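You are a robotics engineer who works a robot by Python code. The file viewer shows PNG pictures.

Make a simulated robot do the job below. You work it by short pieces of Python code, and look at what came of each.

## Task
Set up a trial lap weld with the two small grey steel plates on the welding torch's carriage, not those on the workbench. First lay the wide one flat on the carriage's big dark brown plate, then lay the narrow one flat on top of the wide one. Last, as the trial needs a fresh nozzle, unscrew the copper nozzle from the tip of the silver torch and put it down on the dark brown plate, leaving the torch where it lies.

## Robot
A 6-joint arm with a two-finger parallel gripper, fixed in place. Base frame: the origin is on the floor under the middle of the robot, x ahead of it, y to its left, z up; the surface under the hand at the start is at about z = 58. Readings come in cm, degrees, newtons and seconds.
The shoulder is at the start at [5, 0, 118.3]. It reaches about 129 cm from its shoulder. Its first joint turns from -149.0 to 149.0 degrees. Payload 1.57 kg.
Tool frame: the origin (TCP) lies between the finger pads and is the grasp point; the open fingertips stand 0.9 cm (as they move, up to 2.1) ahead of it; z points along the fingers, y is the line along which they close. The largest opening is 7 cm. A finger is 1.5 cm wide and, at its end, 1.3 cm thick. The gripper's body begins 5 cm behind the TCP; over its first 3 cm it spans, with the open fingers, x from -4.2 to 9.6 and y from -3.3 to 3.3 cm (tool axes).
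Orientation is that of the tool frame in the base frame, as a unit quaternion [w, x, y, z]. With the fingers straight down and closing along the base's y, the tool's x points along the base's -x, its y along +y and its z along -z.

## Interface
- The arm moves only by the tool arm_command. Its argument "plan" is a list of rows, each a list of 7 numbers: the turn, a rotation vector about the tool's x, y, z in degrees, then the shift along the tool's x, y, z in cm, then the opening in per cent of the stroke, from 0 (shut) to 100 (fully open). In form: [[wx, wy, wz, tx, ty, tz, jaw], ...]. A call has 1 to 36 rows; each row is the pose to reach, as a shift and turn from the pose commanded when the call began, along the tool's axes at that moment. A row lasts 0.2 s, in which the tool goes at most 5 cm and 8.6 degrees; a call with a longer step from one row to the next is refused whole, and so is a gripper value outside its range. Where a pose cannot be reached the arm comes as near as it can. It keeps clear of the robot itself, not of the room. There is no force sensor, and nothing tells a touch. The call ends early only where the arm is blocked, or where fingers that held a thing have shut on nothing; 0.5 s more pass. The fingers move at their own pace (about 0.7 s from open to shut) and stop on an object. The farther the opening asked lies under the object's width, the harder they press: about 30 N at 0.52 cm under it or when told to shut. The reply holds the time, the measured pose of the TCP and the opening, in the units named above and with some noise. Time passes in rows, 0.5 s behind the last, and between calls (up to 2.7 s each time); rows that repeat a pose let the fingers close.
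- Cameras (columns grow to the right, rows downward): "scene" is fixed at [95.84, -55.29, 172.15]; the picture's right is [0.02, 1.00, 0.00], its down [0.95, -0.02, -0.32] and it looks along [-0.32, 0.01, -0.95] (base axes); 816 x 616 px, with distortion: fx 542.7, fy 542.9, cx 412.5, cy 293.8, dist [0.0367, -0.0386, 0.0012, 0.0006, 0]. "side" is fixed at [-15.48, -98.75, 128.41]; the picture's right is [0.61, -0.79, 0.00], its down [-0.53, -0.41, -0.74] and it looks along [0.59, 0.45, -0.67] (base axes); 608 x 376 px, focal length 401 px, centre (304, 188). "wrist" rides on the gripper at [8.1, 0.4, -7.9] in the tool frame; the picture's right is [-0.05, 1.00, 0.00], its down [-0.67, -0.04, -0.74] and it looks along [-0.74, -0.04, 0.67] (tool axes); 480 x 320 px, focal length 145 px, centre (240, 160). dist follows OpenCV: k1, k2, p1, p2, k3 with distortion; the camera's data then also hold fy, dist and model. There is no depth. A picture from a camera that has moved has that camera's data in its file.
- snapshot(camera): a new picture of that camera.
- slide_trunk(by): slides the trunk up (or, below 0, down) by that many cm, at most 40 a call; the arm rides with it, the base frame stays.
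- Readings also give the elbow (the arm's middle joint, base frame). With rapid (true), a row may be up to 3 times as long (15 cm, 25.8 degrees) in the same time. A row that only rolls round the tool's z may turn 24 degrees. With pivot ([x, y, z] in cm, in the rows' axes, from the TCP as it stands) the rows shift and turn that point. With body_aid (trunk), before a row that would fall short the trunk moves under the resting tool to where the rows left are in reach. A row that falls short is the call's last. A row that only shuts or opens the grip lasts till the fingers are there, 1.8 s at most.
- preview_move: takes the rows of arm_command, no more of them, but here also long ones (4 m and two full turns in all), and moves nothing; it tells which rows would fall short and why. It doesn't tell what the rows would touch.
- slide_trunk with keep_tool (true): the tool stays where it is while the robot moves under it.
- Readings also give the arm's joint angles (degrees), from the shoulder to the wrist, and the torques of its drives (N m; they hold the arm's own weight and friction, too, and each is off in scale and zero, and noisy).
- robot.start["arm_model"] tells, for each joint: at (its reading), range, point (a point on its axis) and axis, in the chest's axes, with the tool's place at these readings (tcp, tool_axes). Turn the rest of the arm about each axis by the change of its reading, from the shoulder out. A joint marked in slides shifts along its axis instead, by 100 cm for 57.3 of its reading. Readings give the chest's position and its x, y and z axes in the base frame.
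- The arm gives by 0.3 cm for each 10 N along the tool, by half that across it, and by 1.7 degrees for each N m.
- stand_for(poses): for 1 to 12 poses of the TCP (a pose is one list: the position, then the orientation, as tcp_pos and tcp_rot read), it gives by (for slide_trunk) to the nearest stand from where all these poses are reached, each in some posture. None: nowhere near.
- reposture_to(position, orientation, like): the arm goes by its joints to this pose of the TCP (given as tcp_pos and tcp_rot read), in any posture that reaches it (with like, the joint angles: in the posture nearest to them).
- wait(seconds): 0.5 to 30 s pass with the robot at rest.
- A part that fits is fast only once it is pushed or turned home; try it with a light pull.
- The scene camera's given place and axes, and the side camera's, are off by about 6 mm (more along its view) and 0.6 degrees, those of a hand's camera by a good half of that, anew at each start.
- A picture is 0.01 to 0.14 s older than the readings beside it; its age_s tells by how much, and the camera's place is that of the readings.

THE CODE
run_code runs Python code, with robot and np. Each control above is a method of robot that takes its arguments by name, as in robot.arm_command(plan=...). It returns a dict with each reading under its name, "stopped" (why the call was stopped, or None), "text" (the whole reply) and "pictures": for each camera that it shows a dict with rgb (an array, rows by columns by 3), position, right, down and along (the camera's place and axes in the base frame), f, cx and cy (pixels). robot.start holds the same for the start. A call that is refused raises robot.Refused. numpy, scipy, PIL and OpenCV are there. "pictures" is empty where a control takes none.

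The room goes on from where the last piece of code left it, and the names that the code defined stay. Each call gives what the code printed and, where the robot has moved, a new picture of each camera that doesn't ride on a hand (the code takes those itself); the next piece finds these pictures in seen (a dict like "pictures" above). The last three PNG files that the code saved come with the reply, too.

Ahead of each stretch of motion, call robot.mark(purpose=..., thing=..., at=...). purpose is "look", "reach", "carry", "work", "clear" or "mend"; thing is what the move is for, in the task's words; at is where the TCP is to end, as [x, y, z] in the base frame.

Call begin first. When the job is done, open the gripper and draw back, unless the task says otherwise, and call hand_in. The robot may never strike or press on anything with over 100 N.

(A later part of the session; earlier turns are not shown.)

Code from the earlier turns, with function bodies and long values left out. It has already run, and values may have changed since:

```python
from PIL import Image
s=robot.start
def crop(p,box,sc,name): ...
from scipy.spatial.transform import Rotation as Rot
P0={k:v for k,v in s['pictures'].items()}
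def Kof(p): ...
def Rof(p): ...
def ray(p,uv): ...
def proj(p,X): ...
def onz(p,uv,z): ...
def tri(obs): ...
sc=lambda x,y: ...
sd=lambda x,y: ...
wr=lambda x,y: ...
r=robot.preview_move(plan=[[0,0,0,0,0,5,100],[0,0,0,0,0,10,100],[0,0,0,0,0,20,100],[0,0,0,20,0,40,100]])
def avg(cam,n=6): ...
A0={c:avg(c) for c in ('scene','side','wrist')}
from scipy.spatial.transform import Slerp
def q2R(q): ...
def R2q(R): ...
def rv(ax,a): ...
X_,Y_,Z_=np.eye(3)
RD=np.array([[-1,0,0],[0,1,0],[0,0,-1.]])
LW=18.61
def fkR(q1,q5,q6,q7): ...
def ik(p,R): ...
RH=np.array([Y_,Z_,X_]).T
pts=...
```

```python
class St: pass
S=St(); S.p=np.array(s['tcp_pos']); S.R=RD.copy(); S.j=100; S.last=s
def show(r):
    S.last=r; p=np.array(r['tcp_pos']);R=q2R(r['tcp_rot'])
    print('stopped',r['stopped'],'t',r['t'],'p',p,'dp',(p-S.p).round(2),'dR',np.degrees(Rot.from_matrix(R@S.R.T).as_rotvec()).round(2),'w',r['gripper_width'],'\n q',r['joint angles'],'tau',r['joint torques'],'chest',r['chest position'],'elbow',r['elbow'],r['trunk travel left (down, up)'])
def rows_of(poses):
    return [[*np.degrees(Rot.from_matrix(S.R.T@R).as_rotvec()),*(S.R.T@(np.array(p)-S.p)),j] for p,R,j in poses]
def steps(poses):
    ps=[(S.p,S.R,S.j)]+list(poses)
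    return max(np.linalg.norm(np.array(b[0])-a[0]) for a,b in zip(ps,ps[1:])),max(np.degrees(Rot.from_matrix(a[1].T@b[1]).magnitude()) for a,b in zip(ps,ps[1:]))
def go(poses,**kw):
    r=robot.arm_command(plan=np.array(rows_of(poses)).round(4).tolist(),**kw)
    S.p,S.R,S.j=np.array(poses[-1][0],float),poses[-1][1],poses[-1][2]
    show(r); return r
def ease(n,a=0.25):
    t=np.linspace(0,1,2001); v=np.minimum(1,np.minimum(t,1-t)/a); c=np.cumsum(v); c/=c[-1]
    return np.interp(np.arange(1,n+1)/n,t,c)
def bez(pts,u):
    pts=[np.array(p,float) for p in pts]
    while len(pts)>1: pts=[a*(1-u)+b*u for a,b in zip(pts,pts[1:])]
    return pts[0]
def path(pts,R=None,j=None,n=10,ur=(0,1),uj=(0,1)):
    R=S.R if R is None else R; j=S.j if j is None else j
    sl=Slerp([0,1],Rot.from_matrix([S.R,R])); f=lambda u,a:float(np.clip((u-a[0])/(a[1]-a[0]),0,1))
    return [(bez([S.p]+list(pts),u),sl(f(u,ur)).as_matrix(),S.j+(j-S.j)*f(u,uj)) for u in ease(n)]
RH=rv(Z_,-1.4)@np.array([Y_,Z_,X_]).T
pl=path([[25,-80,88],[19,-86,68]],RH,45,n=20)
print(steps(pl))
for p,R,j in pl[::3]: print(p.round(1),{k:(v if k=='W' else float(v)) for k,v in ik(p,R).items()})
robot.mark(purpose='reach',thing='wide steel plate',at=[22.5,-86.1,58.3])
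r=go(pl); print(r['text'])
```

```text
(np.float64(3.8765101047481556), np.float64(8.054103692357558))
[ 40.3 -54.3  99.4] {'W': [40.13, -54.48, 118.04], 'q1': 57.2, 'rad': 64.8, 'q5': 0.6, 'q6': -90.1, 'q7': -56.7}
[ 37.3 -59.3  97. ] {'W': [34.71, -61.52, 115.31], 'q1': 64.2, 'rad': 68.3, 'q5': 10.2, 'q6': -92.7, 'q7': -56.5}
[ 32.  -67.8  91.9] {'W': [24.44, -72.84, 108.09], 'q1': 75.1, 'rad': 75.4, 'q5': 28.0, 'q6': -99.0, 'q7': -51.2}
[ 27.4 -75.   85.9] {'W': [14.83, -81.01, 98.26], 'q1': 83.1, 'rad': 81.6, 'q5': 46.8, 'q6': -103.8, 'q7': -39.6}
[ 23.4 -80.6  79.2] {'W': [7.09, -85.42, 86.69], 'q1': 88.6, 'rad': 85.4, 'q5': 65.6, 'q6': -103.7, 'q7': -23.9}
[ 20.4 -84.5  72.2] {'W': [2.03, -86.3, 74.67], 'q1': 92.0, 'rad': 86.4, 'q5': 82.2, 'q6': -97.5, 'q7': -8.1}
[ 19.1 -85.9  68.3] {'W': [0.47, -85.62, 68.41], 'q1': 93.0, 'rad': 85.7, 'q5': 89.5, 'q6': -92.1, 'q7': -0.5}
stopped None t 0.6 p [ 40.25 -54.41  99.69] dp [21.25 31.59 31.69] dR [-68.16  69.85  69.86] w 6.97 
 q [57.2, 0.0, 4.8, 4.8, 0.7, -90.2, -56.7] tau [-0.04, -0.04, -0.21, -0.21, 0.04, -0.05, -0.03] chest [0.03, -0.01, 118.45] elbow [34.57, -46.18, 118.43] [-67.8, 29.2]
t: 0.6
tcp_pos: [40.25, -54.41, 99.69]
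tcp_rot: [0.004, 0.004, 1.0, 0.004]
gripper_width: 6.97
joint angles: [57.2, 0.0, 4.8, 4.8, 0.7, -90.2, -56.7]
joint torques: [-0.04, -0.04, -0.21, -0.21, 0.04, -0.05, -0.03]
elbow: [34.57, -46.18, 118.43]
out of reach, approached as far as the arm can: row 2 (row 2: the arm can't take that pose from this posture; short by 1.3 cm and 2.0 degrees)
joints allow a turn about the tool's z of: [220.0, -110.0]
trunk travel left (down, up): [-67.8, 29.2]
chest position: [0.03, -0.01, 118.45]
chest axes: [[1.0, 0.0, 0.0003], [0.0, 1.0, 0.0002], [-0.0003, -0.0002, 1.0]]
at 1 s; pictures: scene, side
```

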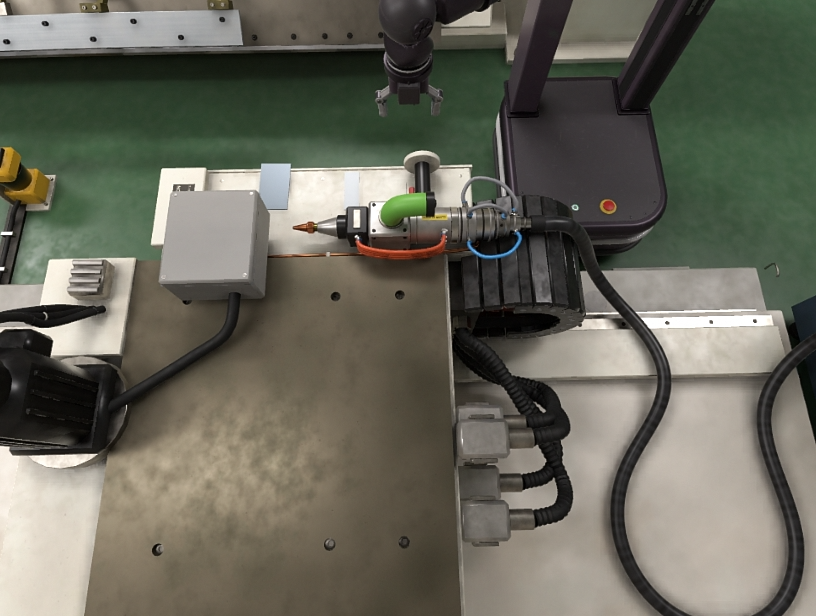

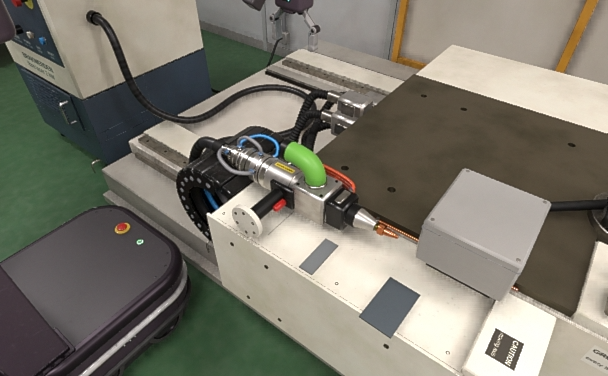

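```python
S.R=fkR(57.2,0.65,-90.15,-56.7); W=np.array(r['tcp_pos'])-LW*S.R[:,2]; W[2]=118.45; S.p=W+LW*S.R[:,2]; S.j=100
def Wc(): return S.p-LW*S.R[:,2]
def wpath(pts,R=None,j=None,n=10,ur=(0,1),uj=(0,1)):
    # pts: xy control points of the wrist centre; its height stays
    R=S.R if R is None else R; j=S.j if j is None else j; W0=Wc()
    sl=Slerp([0,1],Rot.from_matrix([S.R,R])); f=lambda u,a:float(np.clip((u-a[0])/(a[1]-a[0]),0,1))
    out=[]
    for u in ease(n):
        Ru=sl(f(u,ur)).as_matrix(); w_=bez([W0[:2]]+[np.array(q)[:2] for q in pts],u)
        out.append((np.array([*w_,W0[2]])+LW*Ru[:,2],Ru,S.j+(j-S.j)*f(u,uj)))
    return out
def wof(p,R): return np.array(p,float)-LW*R[:,2]
def prev(pl): return robot.preview_move(plan=np.array(rows_of(pl)).round(4).tolist())['text']
def go(poses,**kw):
    t=prev(poses); assert t.startswith('every row'),t
    r=robot.arm_command(plan=np.array(rows_of(poses)).round(4).tolist(),**kw)
    S.p,S.R,S.j=np.array(poses[-1][0],float),poses[-1][1],poses[-1][2]
    show(r)
    if r['stopped'] or 'out of reach' in r['text']: print(r['text']); raise RuntimeError('ended early')
    return r
def trunk(by):
    r=robot.slide_trunk(by=float(by)); S.p=S.p+[0,0,by]; show(r)
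    if r['stopped']: print(r['text']); raise RuntimeError('ended early')
    return r
pl=wpath([[24,-76],wof([18,-86,0],RH)],RH,45,n=20)
print(steps(pl),prev(pl))
r=go(pl)
r=trunk(-40); print(r['text'])
A1={c:avg(c) for c in ('scene','side','wrist')}; A1['r']=r
crop(A1['wrist'],(0,0,480,320),2,'c.png')
```

```text
(np.float64(3.942386671863091), np.float64(7.998589433514927)) every row is in reach
stopped None t 5.2 p [ 18.18 -85.94 118.22] dp [ 0.18  0.06 -0.23] dR [0.   0.11 0.14] w 3.07 
 q [93.7, 0.0, 10.8, 10.8, 89.9, -92.5, -0.1] tau [-0.44, -0.05, -0.24, -0.26, 1.37, 0.03, -0.01] chest [0.03, -0.0, 118.47] elbow [0.21, -75.75, 118.08] [-67.8, 29.2]
stopped None t 10.2 p [ 18.07 -85.94  78.39] dp [ 0.07  0.06 -0.06] dR [-0.11  0.12  0.25] w 3.04 
 q [93.7, 0.0, 10.8, 10.8, 89.8, -92.5, -0.1] tau [-0.36, -0.02, 0.12, -0.15, 1.3, 0.0, 0.03] chest [0.02, -0.05, 78.46] elbow [0.24, -75.42, 78.31] [-27.8, 69.2]
t: 10.2
tcp_pos: [18.07, -85.94, 78.39]
tcp_rot: [0.505, 0.505, 0.496, 0.494]
gripper_width: 3.04
joint angles: [93.7, 0.0, 10.8, 10.8, 89.8, -92.5, -0.1]
joint torques: [-0.36, -0.02, 0.12, -0.15, 1.3, 0.0, 0.03]
elbow: [0.24, -75.42, 78.31]
trunk travel left (down, up): [-27.8, 69.2]
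chest position: [0.02, -0.05, 78.46]
chest axes: [[1.0, 0.0, 0.0002], [0.0, 1.0, 0.0001], [-0.0002, -0.0001, 1.0]]
at 10 s; pictures: scene, side, c.png
```

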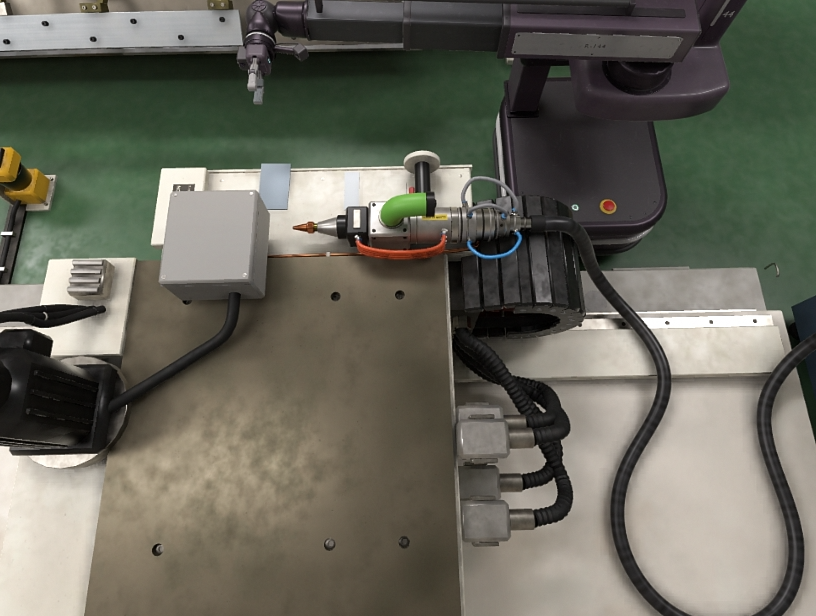

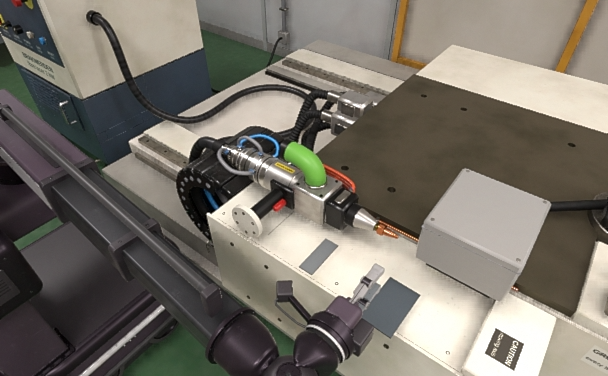

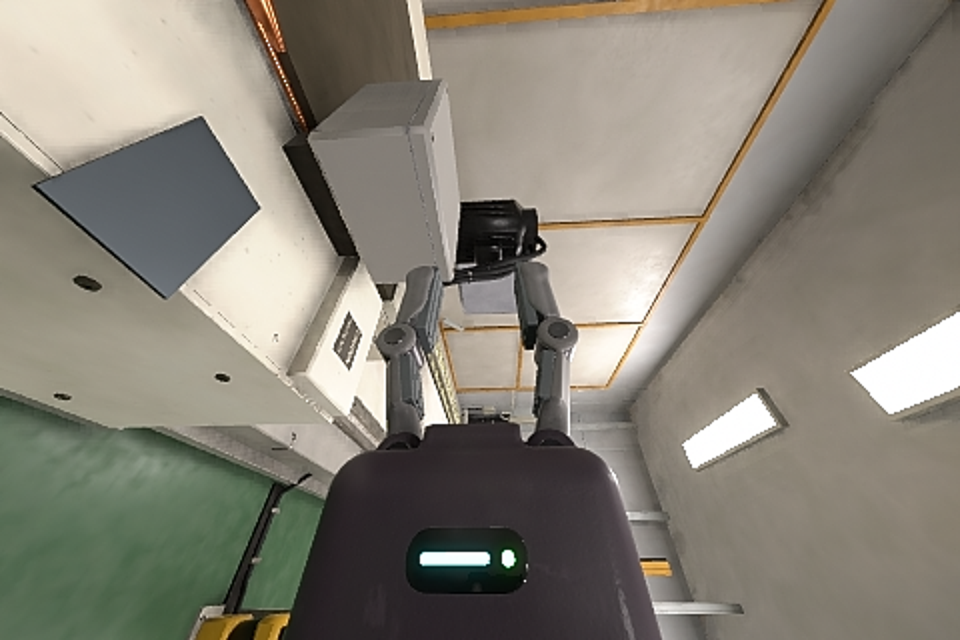

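```python
w1=lambda x,y:(A1['wrist'],np.array([x/2-.5,y/2-.5]))
for uv in [(34,185),(202,116),(259,207),(167,297)]: print(onz(*w1(*uv),58.4).round(2))
r=trunk(-20.0)
A2={c:avg(c) for c in ('scene','side','wrist')}; A2['r']=r
crop(A2['wrist'],(0,0,480,320),2,'c.png')
crop(A2['wrist'],(170,40,310,190),7,'b.png')
crop(A1['wrist'],(0,40,160,170),7,'a.png')
```

```text
[ 23.4  -82.54  58.4 ]
[ 35.07 -82.84  58.4 ]
[ 34.78 -89.61  58.4 ]
[ 23.3  -89.52  58.4 ]
stopped None t 12.9 p [ 18.06 -86.08  58.4 ] dp [ 0.06 -0.08 -0.05] dR [-0.11  0.12  0.25] w 3.04 
 q [93.7, 0.0, 10.8, 10.8, 89.8, -92.5, -0.1] tau [0.33, -0.05, 0.19, 0.07, 1.26, -0.01, 0.02] chest [0.1, 0.02, 58.55] elbow [-0.05, -75.55, 58.4] [-7.8, 89.2]
at 13 s; pictures: scene, side, c.png, b.png, a.png
```

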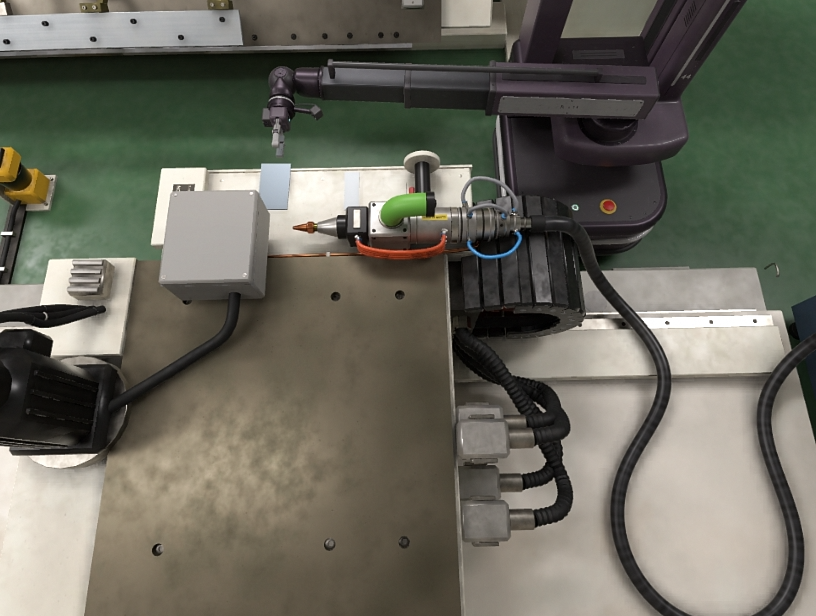

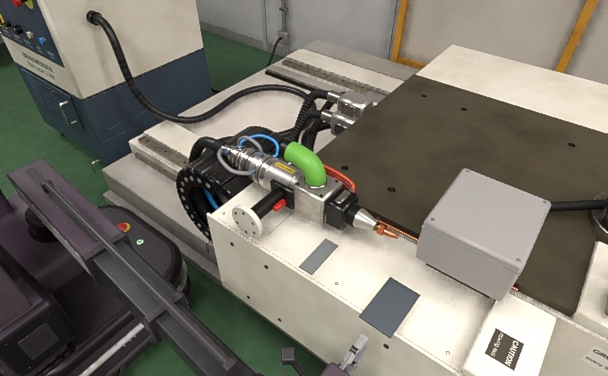

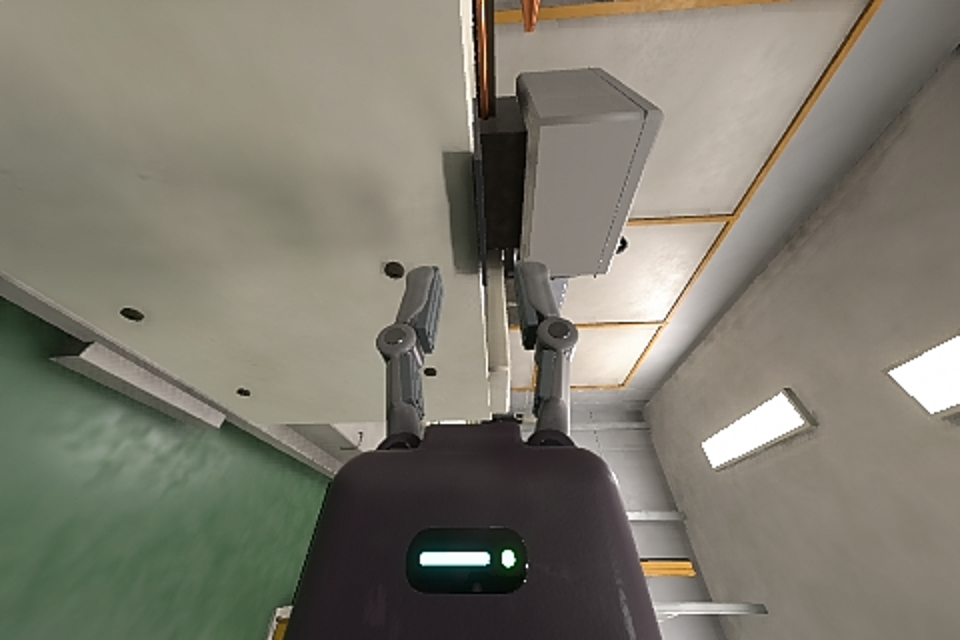

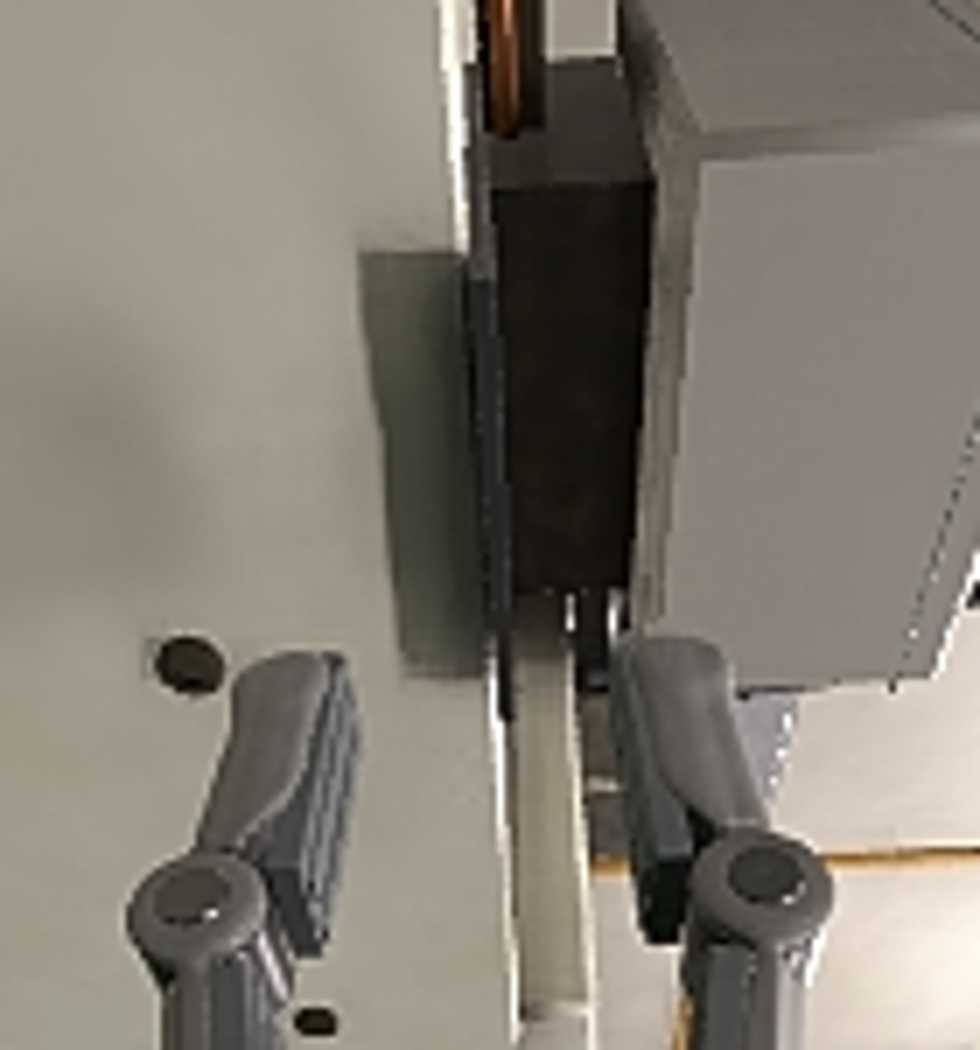

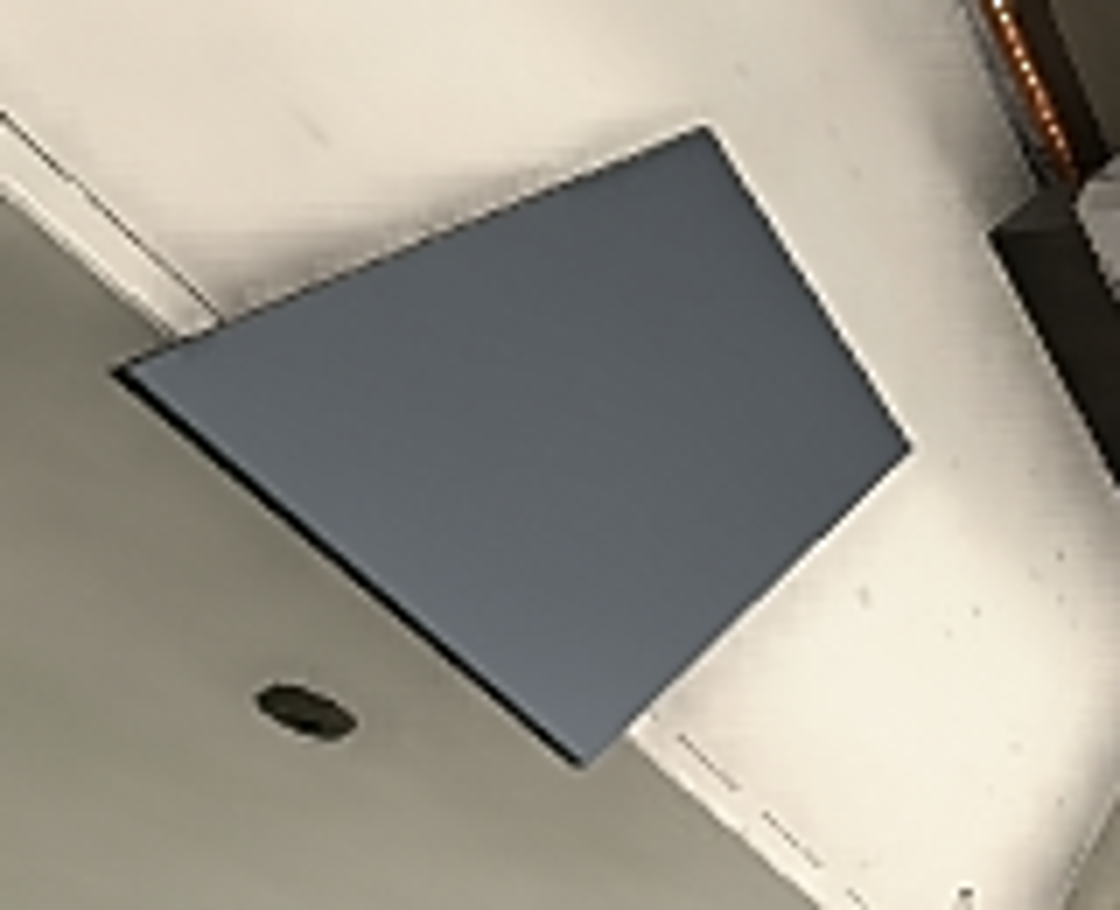

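```python
from scipy.optimize import least_squares
# nominal wrist camera in the tool frame
def cam_in_tool(p,r):
    R=q2R(r['tcp_rot']); return R.T@(p['position']-np.array(r['tcp_pos'])),Rof(p)@R
for A,r_ in ((P0,s),(A1,A1['r']),(A2,A2['r'])): print(*[np.round(a,3).tolist() for a in cam_in_tool(A['wrist'],r_)])
print(*[np.round(a,3).tolist() for a in cam_in_tool(s['pictures']['wrist'],s)])
print([robot.snapshot(camera='wrist')['pictures']['wrist']['position'].tolist() for i in range(4)])
def gam(p,g=0.5): return (255*(p['f32']/255)**g).astype(np.uint8)
Image.fromarray(gam(A2['wrist'])).crop((220,60,260,150)).resize((40*12,90*12),Image.NEAREST).save('a.png')
crop(A1['wrist'],(0,120,200,220),6,'b.png')
crop(A2['wrist'],(40,110,240,210),6,'c.png')
```

```text
[7.99, 0.516, -8.109] [[-0.052, 0.999, -0.0], [-0.666, -0.035, -0.745], [-0.744, -0.039, 0.667]]
[8.131, 0.491, -7.975] [[-0.053, 0.999, 0.001], [-0.666, -0.034, -0.745], [-0.744, -0.04, 0.667]]
[8.213, 0.371, -7.887] [[-0.053, 0.999, 0.002], [-0.666, -0.034, -0.745], [-0.744, -0.04, 0.667]]
[7.99, 0.516, -8.109] [[-0.052, 0.999, -0.0], [-0.666, -0.035, -0.745], [-0.744, -0.039, 0.667]]
[[10.34, -77.71, 58.77], [10.34, -77.71, 58.77], [10.34, -77.71, 58.77], [10.34, -77.71, 58.77]]
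at 13 s; pictures: a.png, b.png, c.png
```

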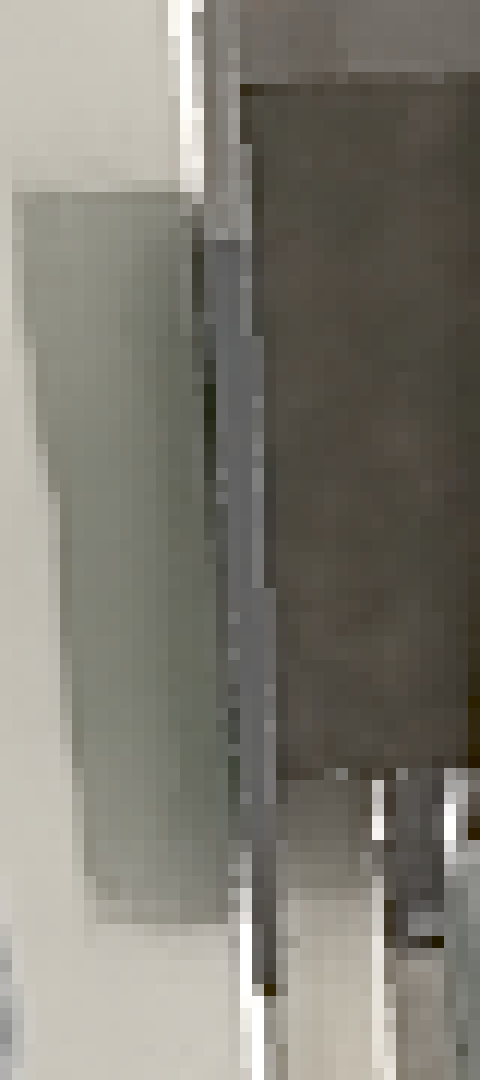

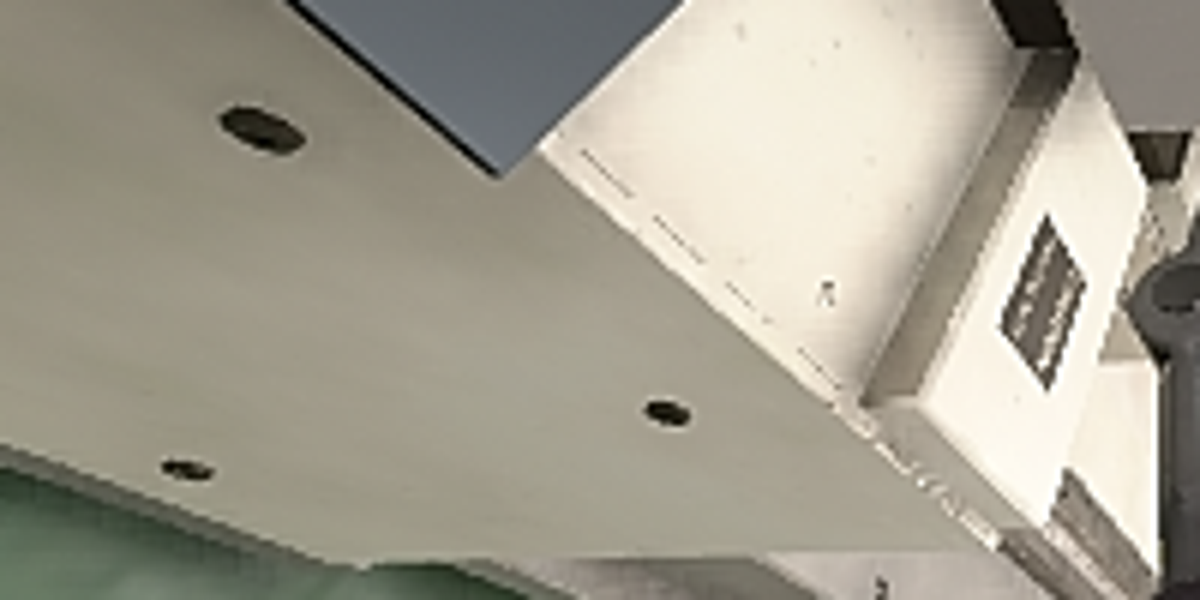

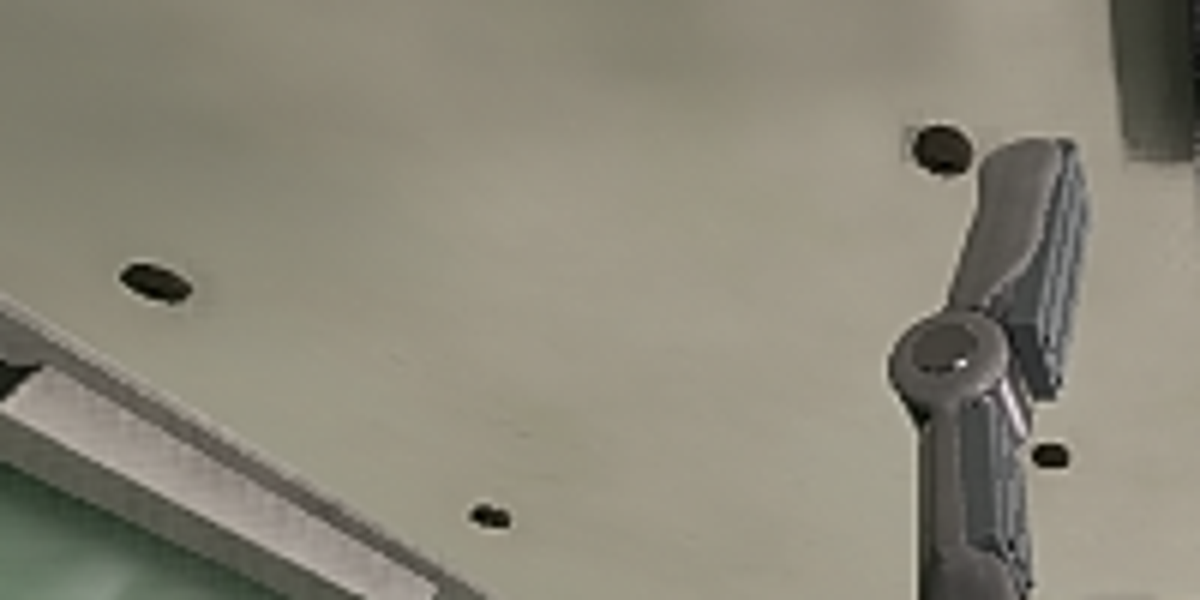

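```python
def orth(M):
    u,_,v=np.linalg.svd(M); return u@v
CT=np.array([8.11,0.44,-7.94]); RCT=orth(np.array([[-0.0527,0.9986,0.001],[-0.666,-0.0343,-0.745],[-0.744,-0.0397,0.667]]))
def toolpose(p):
    R=orth(Rof(p)).T@RCT; return p['position']-R@CT,R
for A in (P0,A1,A2): print(toolpose(A['wrist'])[0].round(2))
# observations in edge coordinates (pixel i spans i..i+1)
def O(kind,p,x,y,box=(0,0),k=1): return (kind,p,np.array([box[0]+x/k,box[1]+y/k]))
sc=lambda x,y:O('scene',P0['scene'],x,y,(230,130),5)
sd=lambda x,y:O('side',P0['side'],x,y,(210,130),4)
sd8=lambda x,y:O('side',P0['side'],x,y,(290,230),8)
sc10=lambda x,y:O('scene',P0['scene'],x,y,(250,155),10)
wr=lambda x,y:O('wrist',P0['wrist'],x,y,(60,0),6)
w1a=lambda x,y:O('wrist',A1['wrist'],x,y,(0,40),7)
w1b=lambda x,y:O('wrist',A1['wrist'],x,y,(0,120),6)
w2c=lambda x,y:O('wrist',A2['wrist'],x,y,(40,110),6)
w2a=lambda x,y:O('wrist',A2['wrist'],x,y,(220,60),12)
OBS={'Wn-':[sc10(111,86),sd8(805,866),w1a(584,767),w2a(268,990)],
'Wn+':[sc10(411,86),sd8(553,691),w1a(120,370),w2a(222,240)],
'Wf+':[sc10(378,543),sd8(803,375),wr(381,165),w1a(706,126)],
'Wf-':[sd8(1044,521),wr(219,173),w1a(912,447)],
'Nn-':[sc10(948,171),sd8(175,360)],'Nn+':[sc10(1092,170),sd8(71,295)],
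'Nf+':[sd8(286,68),wr(777,148)],'Nf-':[sd8(387,126),wr(693,154)],
'tip':[sc(314,489),sd(753,430),wr(482,381),O('wrist',A2['wrist'],530,31,(0,0),2)],
'hole1':[O('scene',P0['scene'],978,732,(140,150),5),sd(726,238),wr(808,663)],
'hole2':[O('scene',P0['scene'],400,295),sd(540,152),wr(1043,652)],
'boxscrew':[sc(107,317),sd(890,357),wr(116,421)],'boxscrew2':[sc(74,725),sd(1031,162),O('wrist',P0['wrist'],265,275,(0,0),2)],
'screw':[sc10(726,238),sd8(373,428)],'tscrew':[sc(719,373),sd(445,262),wr(858,288)],'tscrew2':[sc(719,502),sd(507,205),wr(895,467)],
'b1':[sd(705,866),w1b(262,131),w2c(942,150)],'b2':[w1b(188,469),w2c(156,282)],'b3':[w1b(667,413),w2c(1050,456)],
'screw3':[sd(951,890),w1b(826,293),O('scene',P0['scene'],409,154,(140,150),5)],
}
TOOLCAM=dict(P0['wrist']); TOOLCAM.update(position=CT,right=RCT[0],down=RCT[1],along=RCT[2])
f0=lambda x,y:np.array([140+x/6,120+y/6]); f2=lambda x,y:np.array([170+x/7,40+y/7])
SYM=[(f0(130,381),f0(1064,352)),(f2(191,899),f2(769,875)),(f0(240,355),f0(950,330)),(f2(300,868),f2(655,857)),(f0(313,140),f0(872,120)),(f2(340,655),f2(615,640))]
def corr(p,e):
    q=dict(p); R=orth(Rof(p)); q['position']=p['position']+R.T@e[:3]; R2=Rot.from_rotvec(np.radians(e[3:])).as_matrix()@R
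    q['right'],q['down'],q['along']=R2; return q
KI={'wrist':0,'scene':1,'side':2}
def bundle():
    global E,PT,FS
    names=list(OBS); X0=[tri([(p,uv) for _,p,uv in OBS[n]])[0] for n in names]
    x0=np.r_[np.zeros(18),np.ravel(X0),np.ravel([[1,4.6,-2],[1,2.6,-1],[.75,3.5,-2],[.75,1.5,-1],[.75,3.5,1],[.75,1.5,2]])]
    def res(x):
        E=x[:18].reshape(3,6); Xs=x[18:18+3*len(names)].reshape(-1,3); F=x[18+3*len(names):].reshape(-1,3)
        o=[E[0]/[.2,.2,.3,.25,.25,.25],E[1]/[.4,.4,.7,.4,.4,.4],E[2]/[.4,.4,.7,.4,.4,.4]]
        for n,X in zip(names,Xs):
            for k,p,uv in OBS[n]: o.append((proj(corr(p,E[KI[k]]),X)[0]-uv)/0.35)
        c=corr(TOOLCAM,E[0])
        for i,((a,b),f) in enumerate(zip(SYM,F)):
            sg=0.3 if i<2 else 0.7
            o.append((proj(c,f*[1,-1,1])[0]-a)/sg);o.append((proj(c,f)[0]-b)/sg)
        o.append([(F[0,0]-F[1,0])/.01,(F[0,1]-F[1,1]-(6.97-3.04)/2)/.02,(F[2,1]-3.485)/.05,(F[3,1]-1.52)/.05,(F[4,1]-3.485)/.07,(F[5,1]-1.52)/.07,(F[4,2]-.9)/.1,*((F[2:,0]-.72)/.08)])
        o.append((F[0]-F[1]-F[2]+F[3])/.03);o.append((F[0]-F[1]-F[4]+F[5])/.05)
        return np.concatenate(o)
    so=least_squares(res,x0,loss='soft_l1'); x=so.x; sg=np.sqrt(np.diag(np.linalg.inv(so.jac.T@so.jac)))
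    E=x[:18].reshape(3,6); PT=dict(zip(names,x[18:18+3*len(names)].reshape(-1,3))); FS=x[18+3*len(names):].reshape(-1,3)
    print('rms',np.sqrt(np.mean(so.fun**2)).round(2),'max',np.abs(so.fun).max().round(1));print(E.round(2));print(sg[:6].round(2))
    for i,n in enumerate(names): print(n,PT[n].round(2),sg[18+3*i:21+3*i].round(2))
    print(FS.round(2))
bundle()
def C(A,k): return corr(A[k],E[KI[k]])
def onpl(p,uv,ax,v):
    o,r=ray(p,uv); return o+r*(v-o[ax])/r[ax]
zt=PT['screw3'][2]
for xy in [(0,195),(178,338),(630,733),(800,900),(0,113),(220,320)]: print('edge',onz(C(A1,'wrist'),w1a(*xy)[2],58.0).round(2))
for xy in [(180,180),(228,900),(204,300),(252,950)]: print('edge2',onpl(C(A2,'wrist'),w2a(*xy)[2],0,24.7).round(2))
```

```text
[ 40.61 -53.89  99.76]
[ 18.04 -85.92  78.44]
[ 18.11 -85.98  58.33]
rms 8.21 max 107.6
[[ 0.14 -0.11  0.26 -0.21  0.31 -0.18]
 [ 0.09  0.13 -0.25 -0.09 -0.08 -0.05]
 [ 0.11  0.01  0.49  0.18 -0.19  0.17]]
[0.03 0.1  0.13 0.14 0.13 0.08]
Wn- [ 23.47 -89.58  58.48] [0.09 0.09 0.04]
Wn+ [ 23.63 -82.59  58.46] [0.09 0.08 0.03]
Wf+ [ 35.68 -82.89  58.17] [0.09 0.08 0.08]
Wf- [ 35.5  -89.89  58.17] [0.1 0.1 0.1]
Nn- [ 26.04 -69.64  58.15] [0.11 0.1  0.13]
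Nn+ [ 26.06 -66.18  58.1 ] [0.12 0.1  0.14]
Nf+ [ 36.13 -66.14  58.05] [0.11 0.1  0.16]
Nf- [ 36.09 -69.66  58.11] [0.11 0.1  0.15]
tip [ 42.54 -80.41  62.55] [0.1  0.09 0.07]
hole1 [ 58.09 -70.91  60.01] [0.12 0.11 0.14]
hole2 [ 58.13 -56.91  60.03] [0.14 0.12 0.17]
boxscrew [ 40.34 -86.54  74.05] [0.09 0.09 0.09]
boxscrew2 [ 58.08 -86.54  74.09] [0.12 0.12 0.13]
screw [ 27.6  -74.9   57.94] [0.11 0.1  0.12]
tscrew [ 39.5  -62.11  66.71] [0.1  0.09 0.13]
tscrew2 [ 45.68 -62.11  66.69] [0.11 0.1  0.14]
b1 [ 24.46 -88.92  52.95] [0.09 0.08 0.06]
b2 [  61.57 -131.03  -37.94] [2.37 2.1  1.55]
b3 [  24.46 -100.94   52.91] [0.11 0.13 0.09]
screw3 [ 27.58 -98.92  57.9 ] [0.1  0.1  0.09]
[[ 0.77  4.63 -2.85]
 [ 0.77  2.67 -1.74]
 [ 0.75  3.6  -2.55]
 [ 0.76  1.64 -1.44]
 [ 0.72  3.55  0.8 ]
 [ 0.73  1.58  1.9 ]]
edge [ 24.68 -80.85  58.  ]
edge [ 24.8  -82.62  58.  ]
edge [ 24.81 -90.03  58.  ]
edge [ 24.49 -94.9   58.  ]
edge [ 25.47 -80.19  58.  ]
edge [ 25.4  -82.63  58.  ]
edge2 [ 24.7  -82.59  58.14]
edge2 [ 24.7  -89.37  58.07]
edge2 [ 24.7  -83.44  58.25]
edge2 [ 24.7  -90.06  58.28]
at 13 s; pictures: none, as the robot has not moved
```

```python
def setpose(p,tcp):
    R=toolpose(p)[1]; p['position']=np.array(tcp,float)+R@CT
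setpose(P0['wrist'],[40.55,-53.96,99.72]);setpose(A1['wrist'],[18.08,-85.97,78.38]);setpose(A2['wrist'],[18.08,-85.97,58.38])
OBS['b2']=[w1b(188,469),w2c(490,517)]
OBS['Wn-'][2]=w1a(586,765); OBS['Wn+'][2]=w1a(124,368); OBS['Wn+'][3]=w2a(218,240);OBS['Wn-'][3]=w2a(266,990)
bundle()
for xy in [(0,195),(178,338),(630,733),(800,900),(0,113),(220,320)]: print('edge',onz(C(A1,'wrist'),w1a(*xy)[2],58.0).round(2))
for xy in [(180,180),(228,900),(204,300),(252,950),(276,950),(240,240)]: print('edge2',onpl(C(A2,'wrist'),w2a(*xy)[2],0,24.7).round(2),onpl(C(A2,'wrist'),w2a(*xy)[2],0,23.5).round(2))
print(C(A2,'wrist')['position'])
np.set_printoptions(linewidth=200,suppress=True)
print(A2['wrist']['f32'].mean(2)[70:146:3,233:246].round().astype(int))
print(proj(C(A2,'wrist'),[[23.6,-82.6,58.2],[23.6,-82.6,58.4],[35.6,-82.9,58.2],[35.6,-82.9,58.4],[35.5,-89.9,58.4],[23.45,-89.6,58.2],[23.45,-89.6,58.4]]).round(1))
```

```text
rms 0.52 max 2.2
[[ 0.14 -0.11  0.3  -0.17  0.34 -0.16]
 [ 0.03  0.06 -0.12 -0.06 -0.06 -0.07]
 [ 0.16  0.01  0.58  0.21 -0.21  0.16]]
[0.03 0.1  0.12 0.14 0.13 0.07]
Wn- [ 23.49 -89.63  58.5 ] [0.09 0.08 0.04]
Wn+ [ 23.68 -82.65  58.48] [0.09 0.08 0.03]
Wf+ [ 35.67 -82.97  58.16] [0.09 0.08 0.08]
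Wf- [ 35.49 -89.94  58.16] [0.1 0.1 0.1]
Nn- [ 26.06 -69.71  58.15] [0.11 0.1  0.13]
Nn+ [ 26.08 -66.25  58.1 ] [0.12 0.1  0.14]
Nf+ [ 36.13 -66.22  58.05] [0.11 0.1  0.16]
Nf- [ 36.08 -69.74  58.12] [0.11 0.1  0.15]
tip [ 42.52 -80.46  62.58] [0.1  0.09 0.07]
hole1 [ 58.06 -70.99  60.01] [0.12 0.11 0.14]
hole2 [ 58.11 -57.    60.03] [0.14 0.12 0.17]
boxscrew [ 40.33 -86.59  74.04] [0.08 0.09 0.09]
boxscrew2 [ 58.04 -86.59  74.09] [0.12 0.11 0.12]
screw [ 27.61 -74.96  57.94] [0.11 0.1  0.13]
tscrew [ 39.49 -62.19  66.7 ] [0.1  0.08 0.13]
tscrew2 [ 45.67 -62.19  66.68] [0.11 0.1  0.14]
b1 [ 24.45 -88.96  52.99] [0.09 0.08 0.06]
b2 [  24.43 -103.94   32.93] [0.11 0.18 0.21]
b3 [  24.42 -100.93   52.96] [0.11 0.13 0.09]
screw3 [ 27.58 -98.96  57.89] [0.1  0.1  0.09]
[[ 0.74  4.63 -2.83]
 [ 0.74  2.67 -1.73]
 [ 0.75  3.58 -2.55]
 [ 0.75  1.63 -1.44]
 [ 0.71  3.54  0.78]
 [ 0.72  1.58  1.88]]
edge [ 24.69 -80.93  58.  ]
edge [ 24.81 -82.7   58.  ]
edge [ 24.81 -90.09  58.  ]
edge [ 24.49 -94.93  58.  ]
edge [ 25.47 -80.27  58.  ]
edge [ 25.41 -82.7   58.  ]
edge2 [ 24.7  -82.62  58.18] [ 23.5  -82.22  58.25]
edge2 [ 24.7  -89.42  58.12] [ 23.5  -88.43  58.19]
edge2 [ 24.7  -83.48  58.3 ] [ 23.5  -83.    58.36]
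edge2 [ 24.7  -90.11  58.33] [ 23.5  -89.07  58.38]
edge2 [ 24.7  -90.12  58.58] [ 23.5  -89.08  58.62]
edge2 [ 24.7  -83.06  58.6 ] [ 23.5  -82.62  58.63]
[ 10.58600554 -77.85882032  58.9599434 ]
[[144 132 240 188  46  60  90  14  20  21  21  21  21]
 [139 131 205 222  53  57  76  52  14  20  22  23  24]
 [ 63  57  76 107  56  70  74  61  12  21  22  21  21]
 [ 64  53  58  27  64  79  62  80  17  22  21  20  22]
 [ 52  47  58  13  36  36  35  47  18  23  24  23  24]
 [ 48  44  51  17  31  37  35  51  18  21  23  23  22]
 [ 43  39  39  24  24  38  37  37  39  18  22  22  22]
 [ 44  40  40  37  14  42  36  37  38  19  22  22  23]
 [ 43  40  38  37   4  42  37  37  41  20  23  22  21]
 [ 45  38  38  43  10  36  39  37  59  16  21  20  19]
 [ 45  38  37  41  20  32  38  37  62  15  20  20  21]
 [ 47  38  38  38  23  24  40  38  49  15  20  20  20]
 [ 47  42  40  39  31  25  40  36  54  16  22  22  23]
 [ 47  40  40  37  38  24  39  37  38  39  20  20  24]
 [ 49  42  42  39  41  25  36  36  37  39  20  20  24]
 [ 48  41  41  40  41  31  35  37  38  41  21  22  20]
 [ 51  45  42  40  40  31  32  39  38  43  18  23  24]
 [ 53  48  42  41  40  36  19  40  36  50  20  23  23]
 [ 56  54  43  42  40  42  18  40  37  54  12  16  17]
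 [ 59  52  48  46  44  43  28  38  37  39  31  34  34]
 [ 68  61  60  53  51  45  50  52  34  35  54  46  44]
 [ 73  72  66  63  59  52  48  92  25  31  63  64  59]
 [ 82  82  71  70  70  64 109 196  24  25  90 114 103]
 [143 138 136 139 140 141 118 255  38  21  86 124 111]
 [153 152 154 151 152 151 133 255 112   5  60 132 129]
 [151 152 154 154 154 152 143 211 255  78  99 129 124]]
[[234.8  79.6]
 [237.2  79.4]
 [237.4  48. ]
 [238.8  47.9]
 [241.3  97.4]
 [239.7 142.9]
 [241.4 142.9]]
at 13 s; pictures: none, as the robot has not moved
```

```python
def tipz(w): return 2.1-4+np.sqrt(16-((w-1.26)/2)**2)
RG=rv(Y_,-0.35)@RH
r=go(wpath([wof([22.5,-86.12,0],RG)],RG,20,n=5))
A3={c:avg(c) for c in ('scene','side','wrist')}; A3['r']=r
print(toolpose(A3['wrist'])[0])
crop(gam(A3['wrist'],.7),(180,50,300,190),8,'b.png')
crop(A3['side'],(330,270,430,376),9,'a.png')
crop(A3['scene'],(245,125,315,215),10,'c.png')
```

```text
stopped None t 14.2 p [ 22.49 -86.02  58.56] dp [-0.01  0.1  -0.  ] dR [-0.11  0.35 -0.09] w 1.55 
 q [90.7, 0.0, 10.8, 10.8, 90.1, -89.3, -0.1] tau [-1.75, -0.03, 0.86, 0.73, 1.34, 0.1, 0.04] chest [0.09, 0.02, 58.54] elbow [3.94, -75.51, 58.35] [-7.8, 89.2]
[ 22.49982788 -86.02294446  58.45321036]
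at 14 s; pictures: scene, side, b.png, a.png, c.png
```

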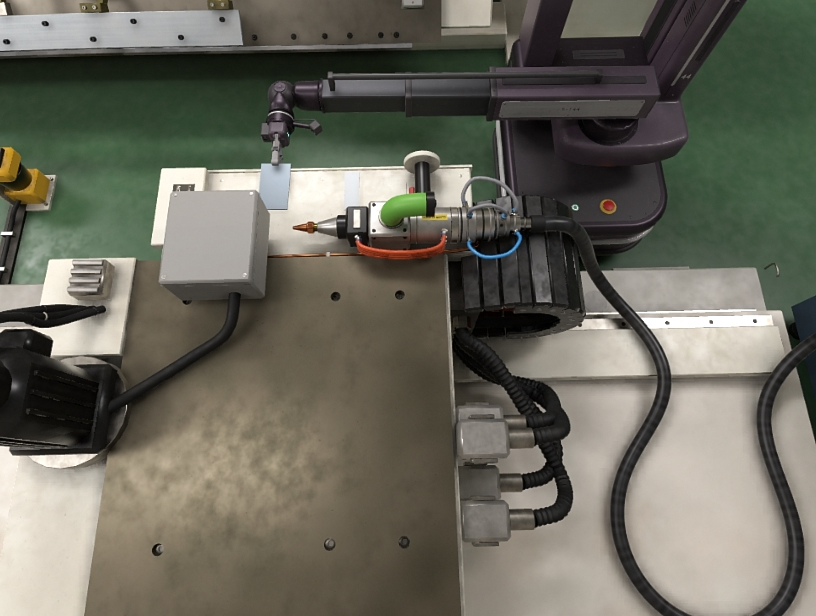

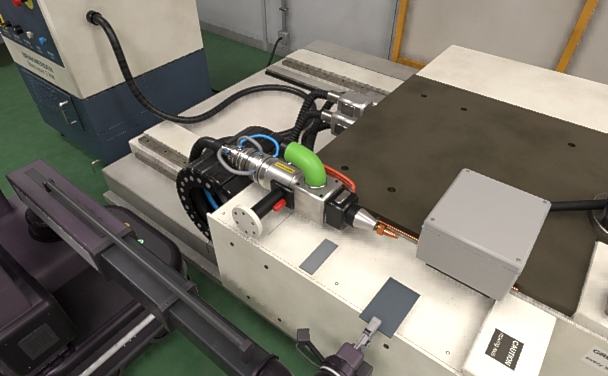

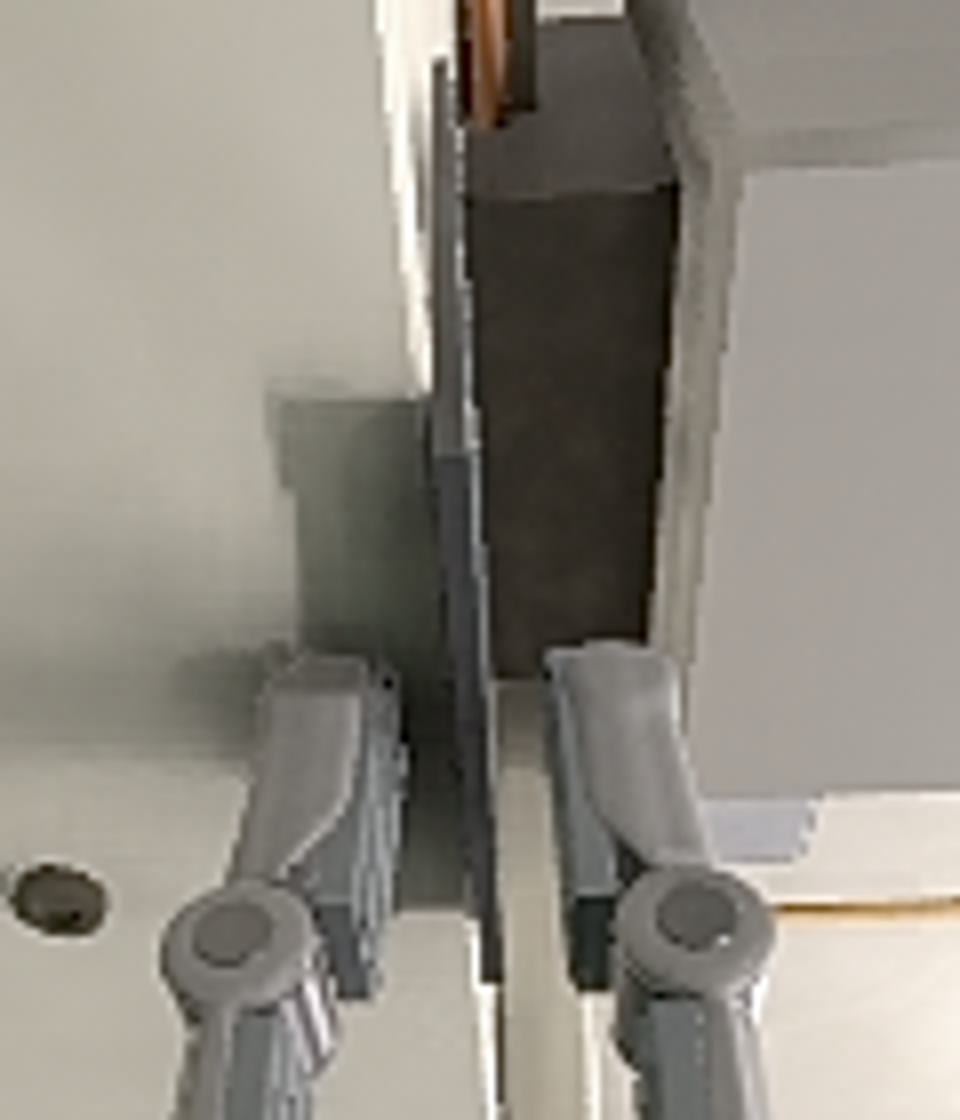

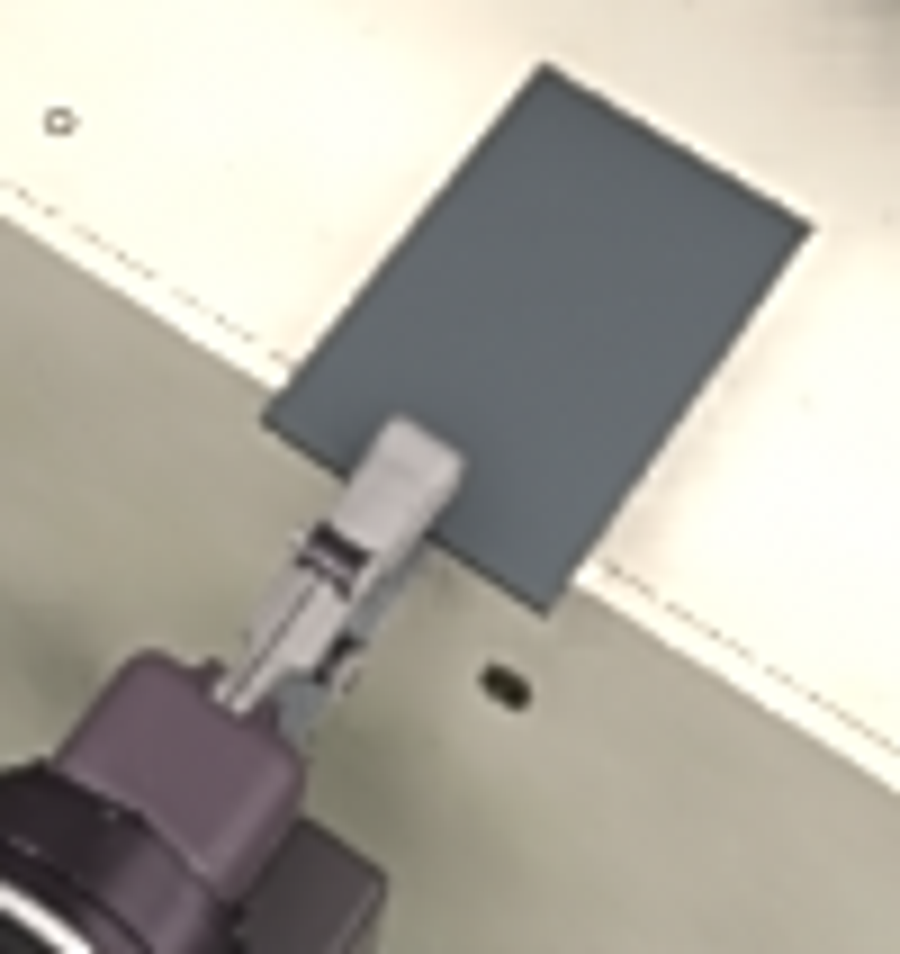

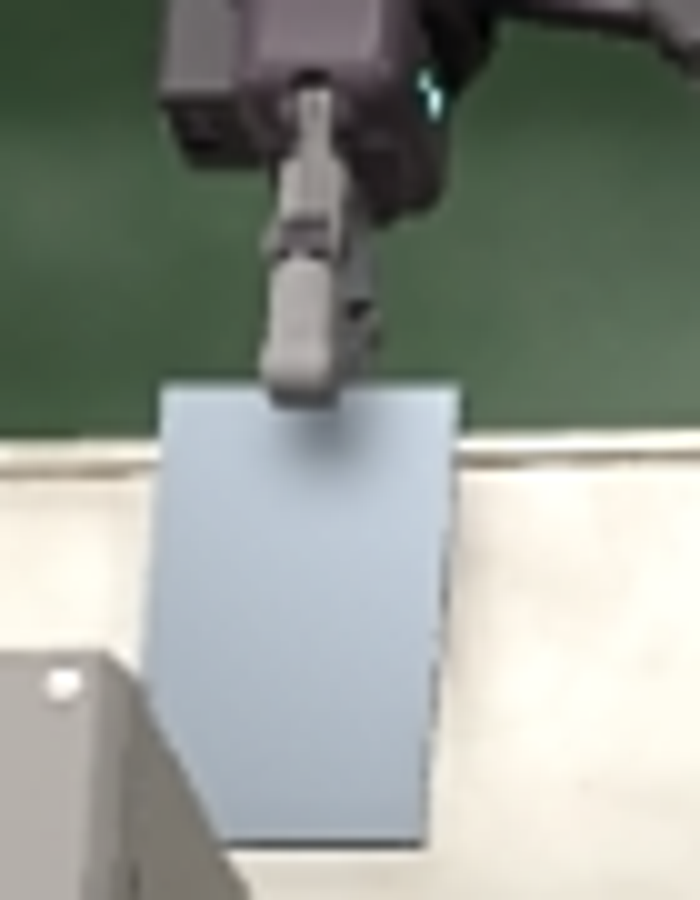

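```python
r=go([(S.p,S.R,0)])
A4={'wrist':avg('wrist')}
crop(gam(A4['wrist'],.7),(180,40,300,190),6,'a.png')
robot.mark(purpose='carry',thing='wide steel plate',at=[70,-60,63])
r=trunk(2.0)
A5={c:avg(c) for c in ('scene','side','wrist')}; A5['r']=r
crop(gam(A5['wrist'],.7),(180,40,300,190),6,'b.png')
crop(A5['side'],(330,260,430,376),8,'c.png')
```

```text
stopped None t 15.0 p [ 22.53 -86.02  58.58] dp [0.03 0.1  0.02] dR [-0.11  0.35 -0.09] w 0.33 
 q [90.7, 0.0, 10.8, 10.8, 90.1, -89.3, -0.1] tau [-1.15, -0.04, -0.21, -0.06, 0.89, -0.02, 0.03] chest [0.09, 0.03, 58.54] elbow [4.23, -75.7, 58.47] [-7.8, 89.2]
stopped None t 15.9 p [ 22.61 -86.12  60.3 ] dp [ 0.11  0.   -0.26] dR [-0.    0.12  0.02] w 0.33 
 q [90.7, 0.0, 10.8, 10.8, 90.2, -89.3, -0.1] tau [0.46, -0.06, -0.19, -0.1, 1.96, -0.03, 0.02] chest [-0.01, 0.0, 60.27] elbow [4.18, -75.64, 60.46] [-9.8, 87.2]
at 16 s; pictures: scene, side, a.png, b.png, c.png
```

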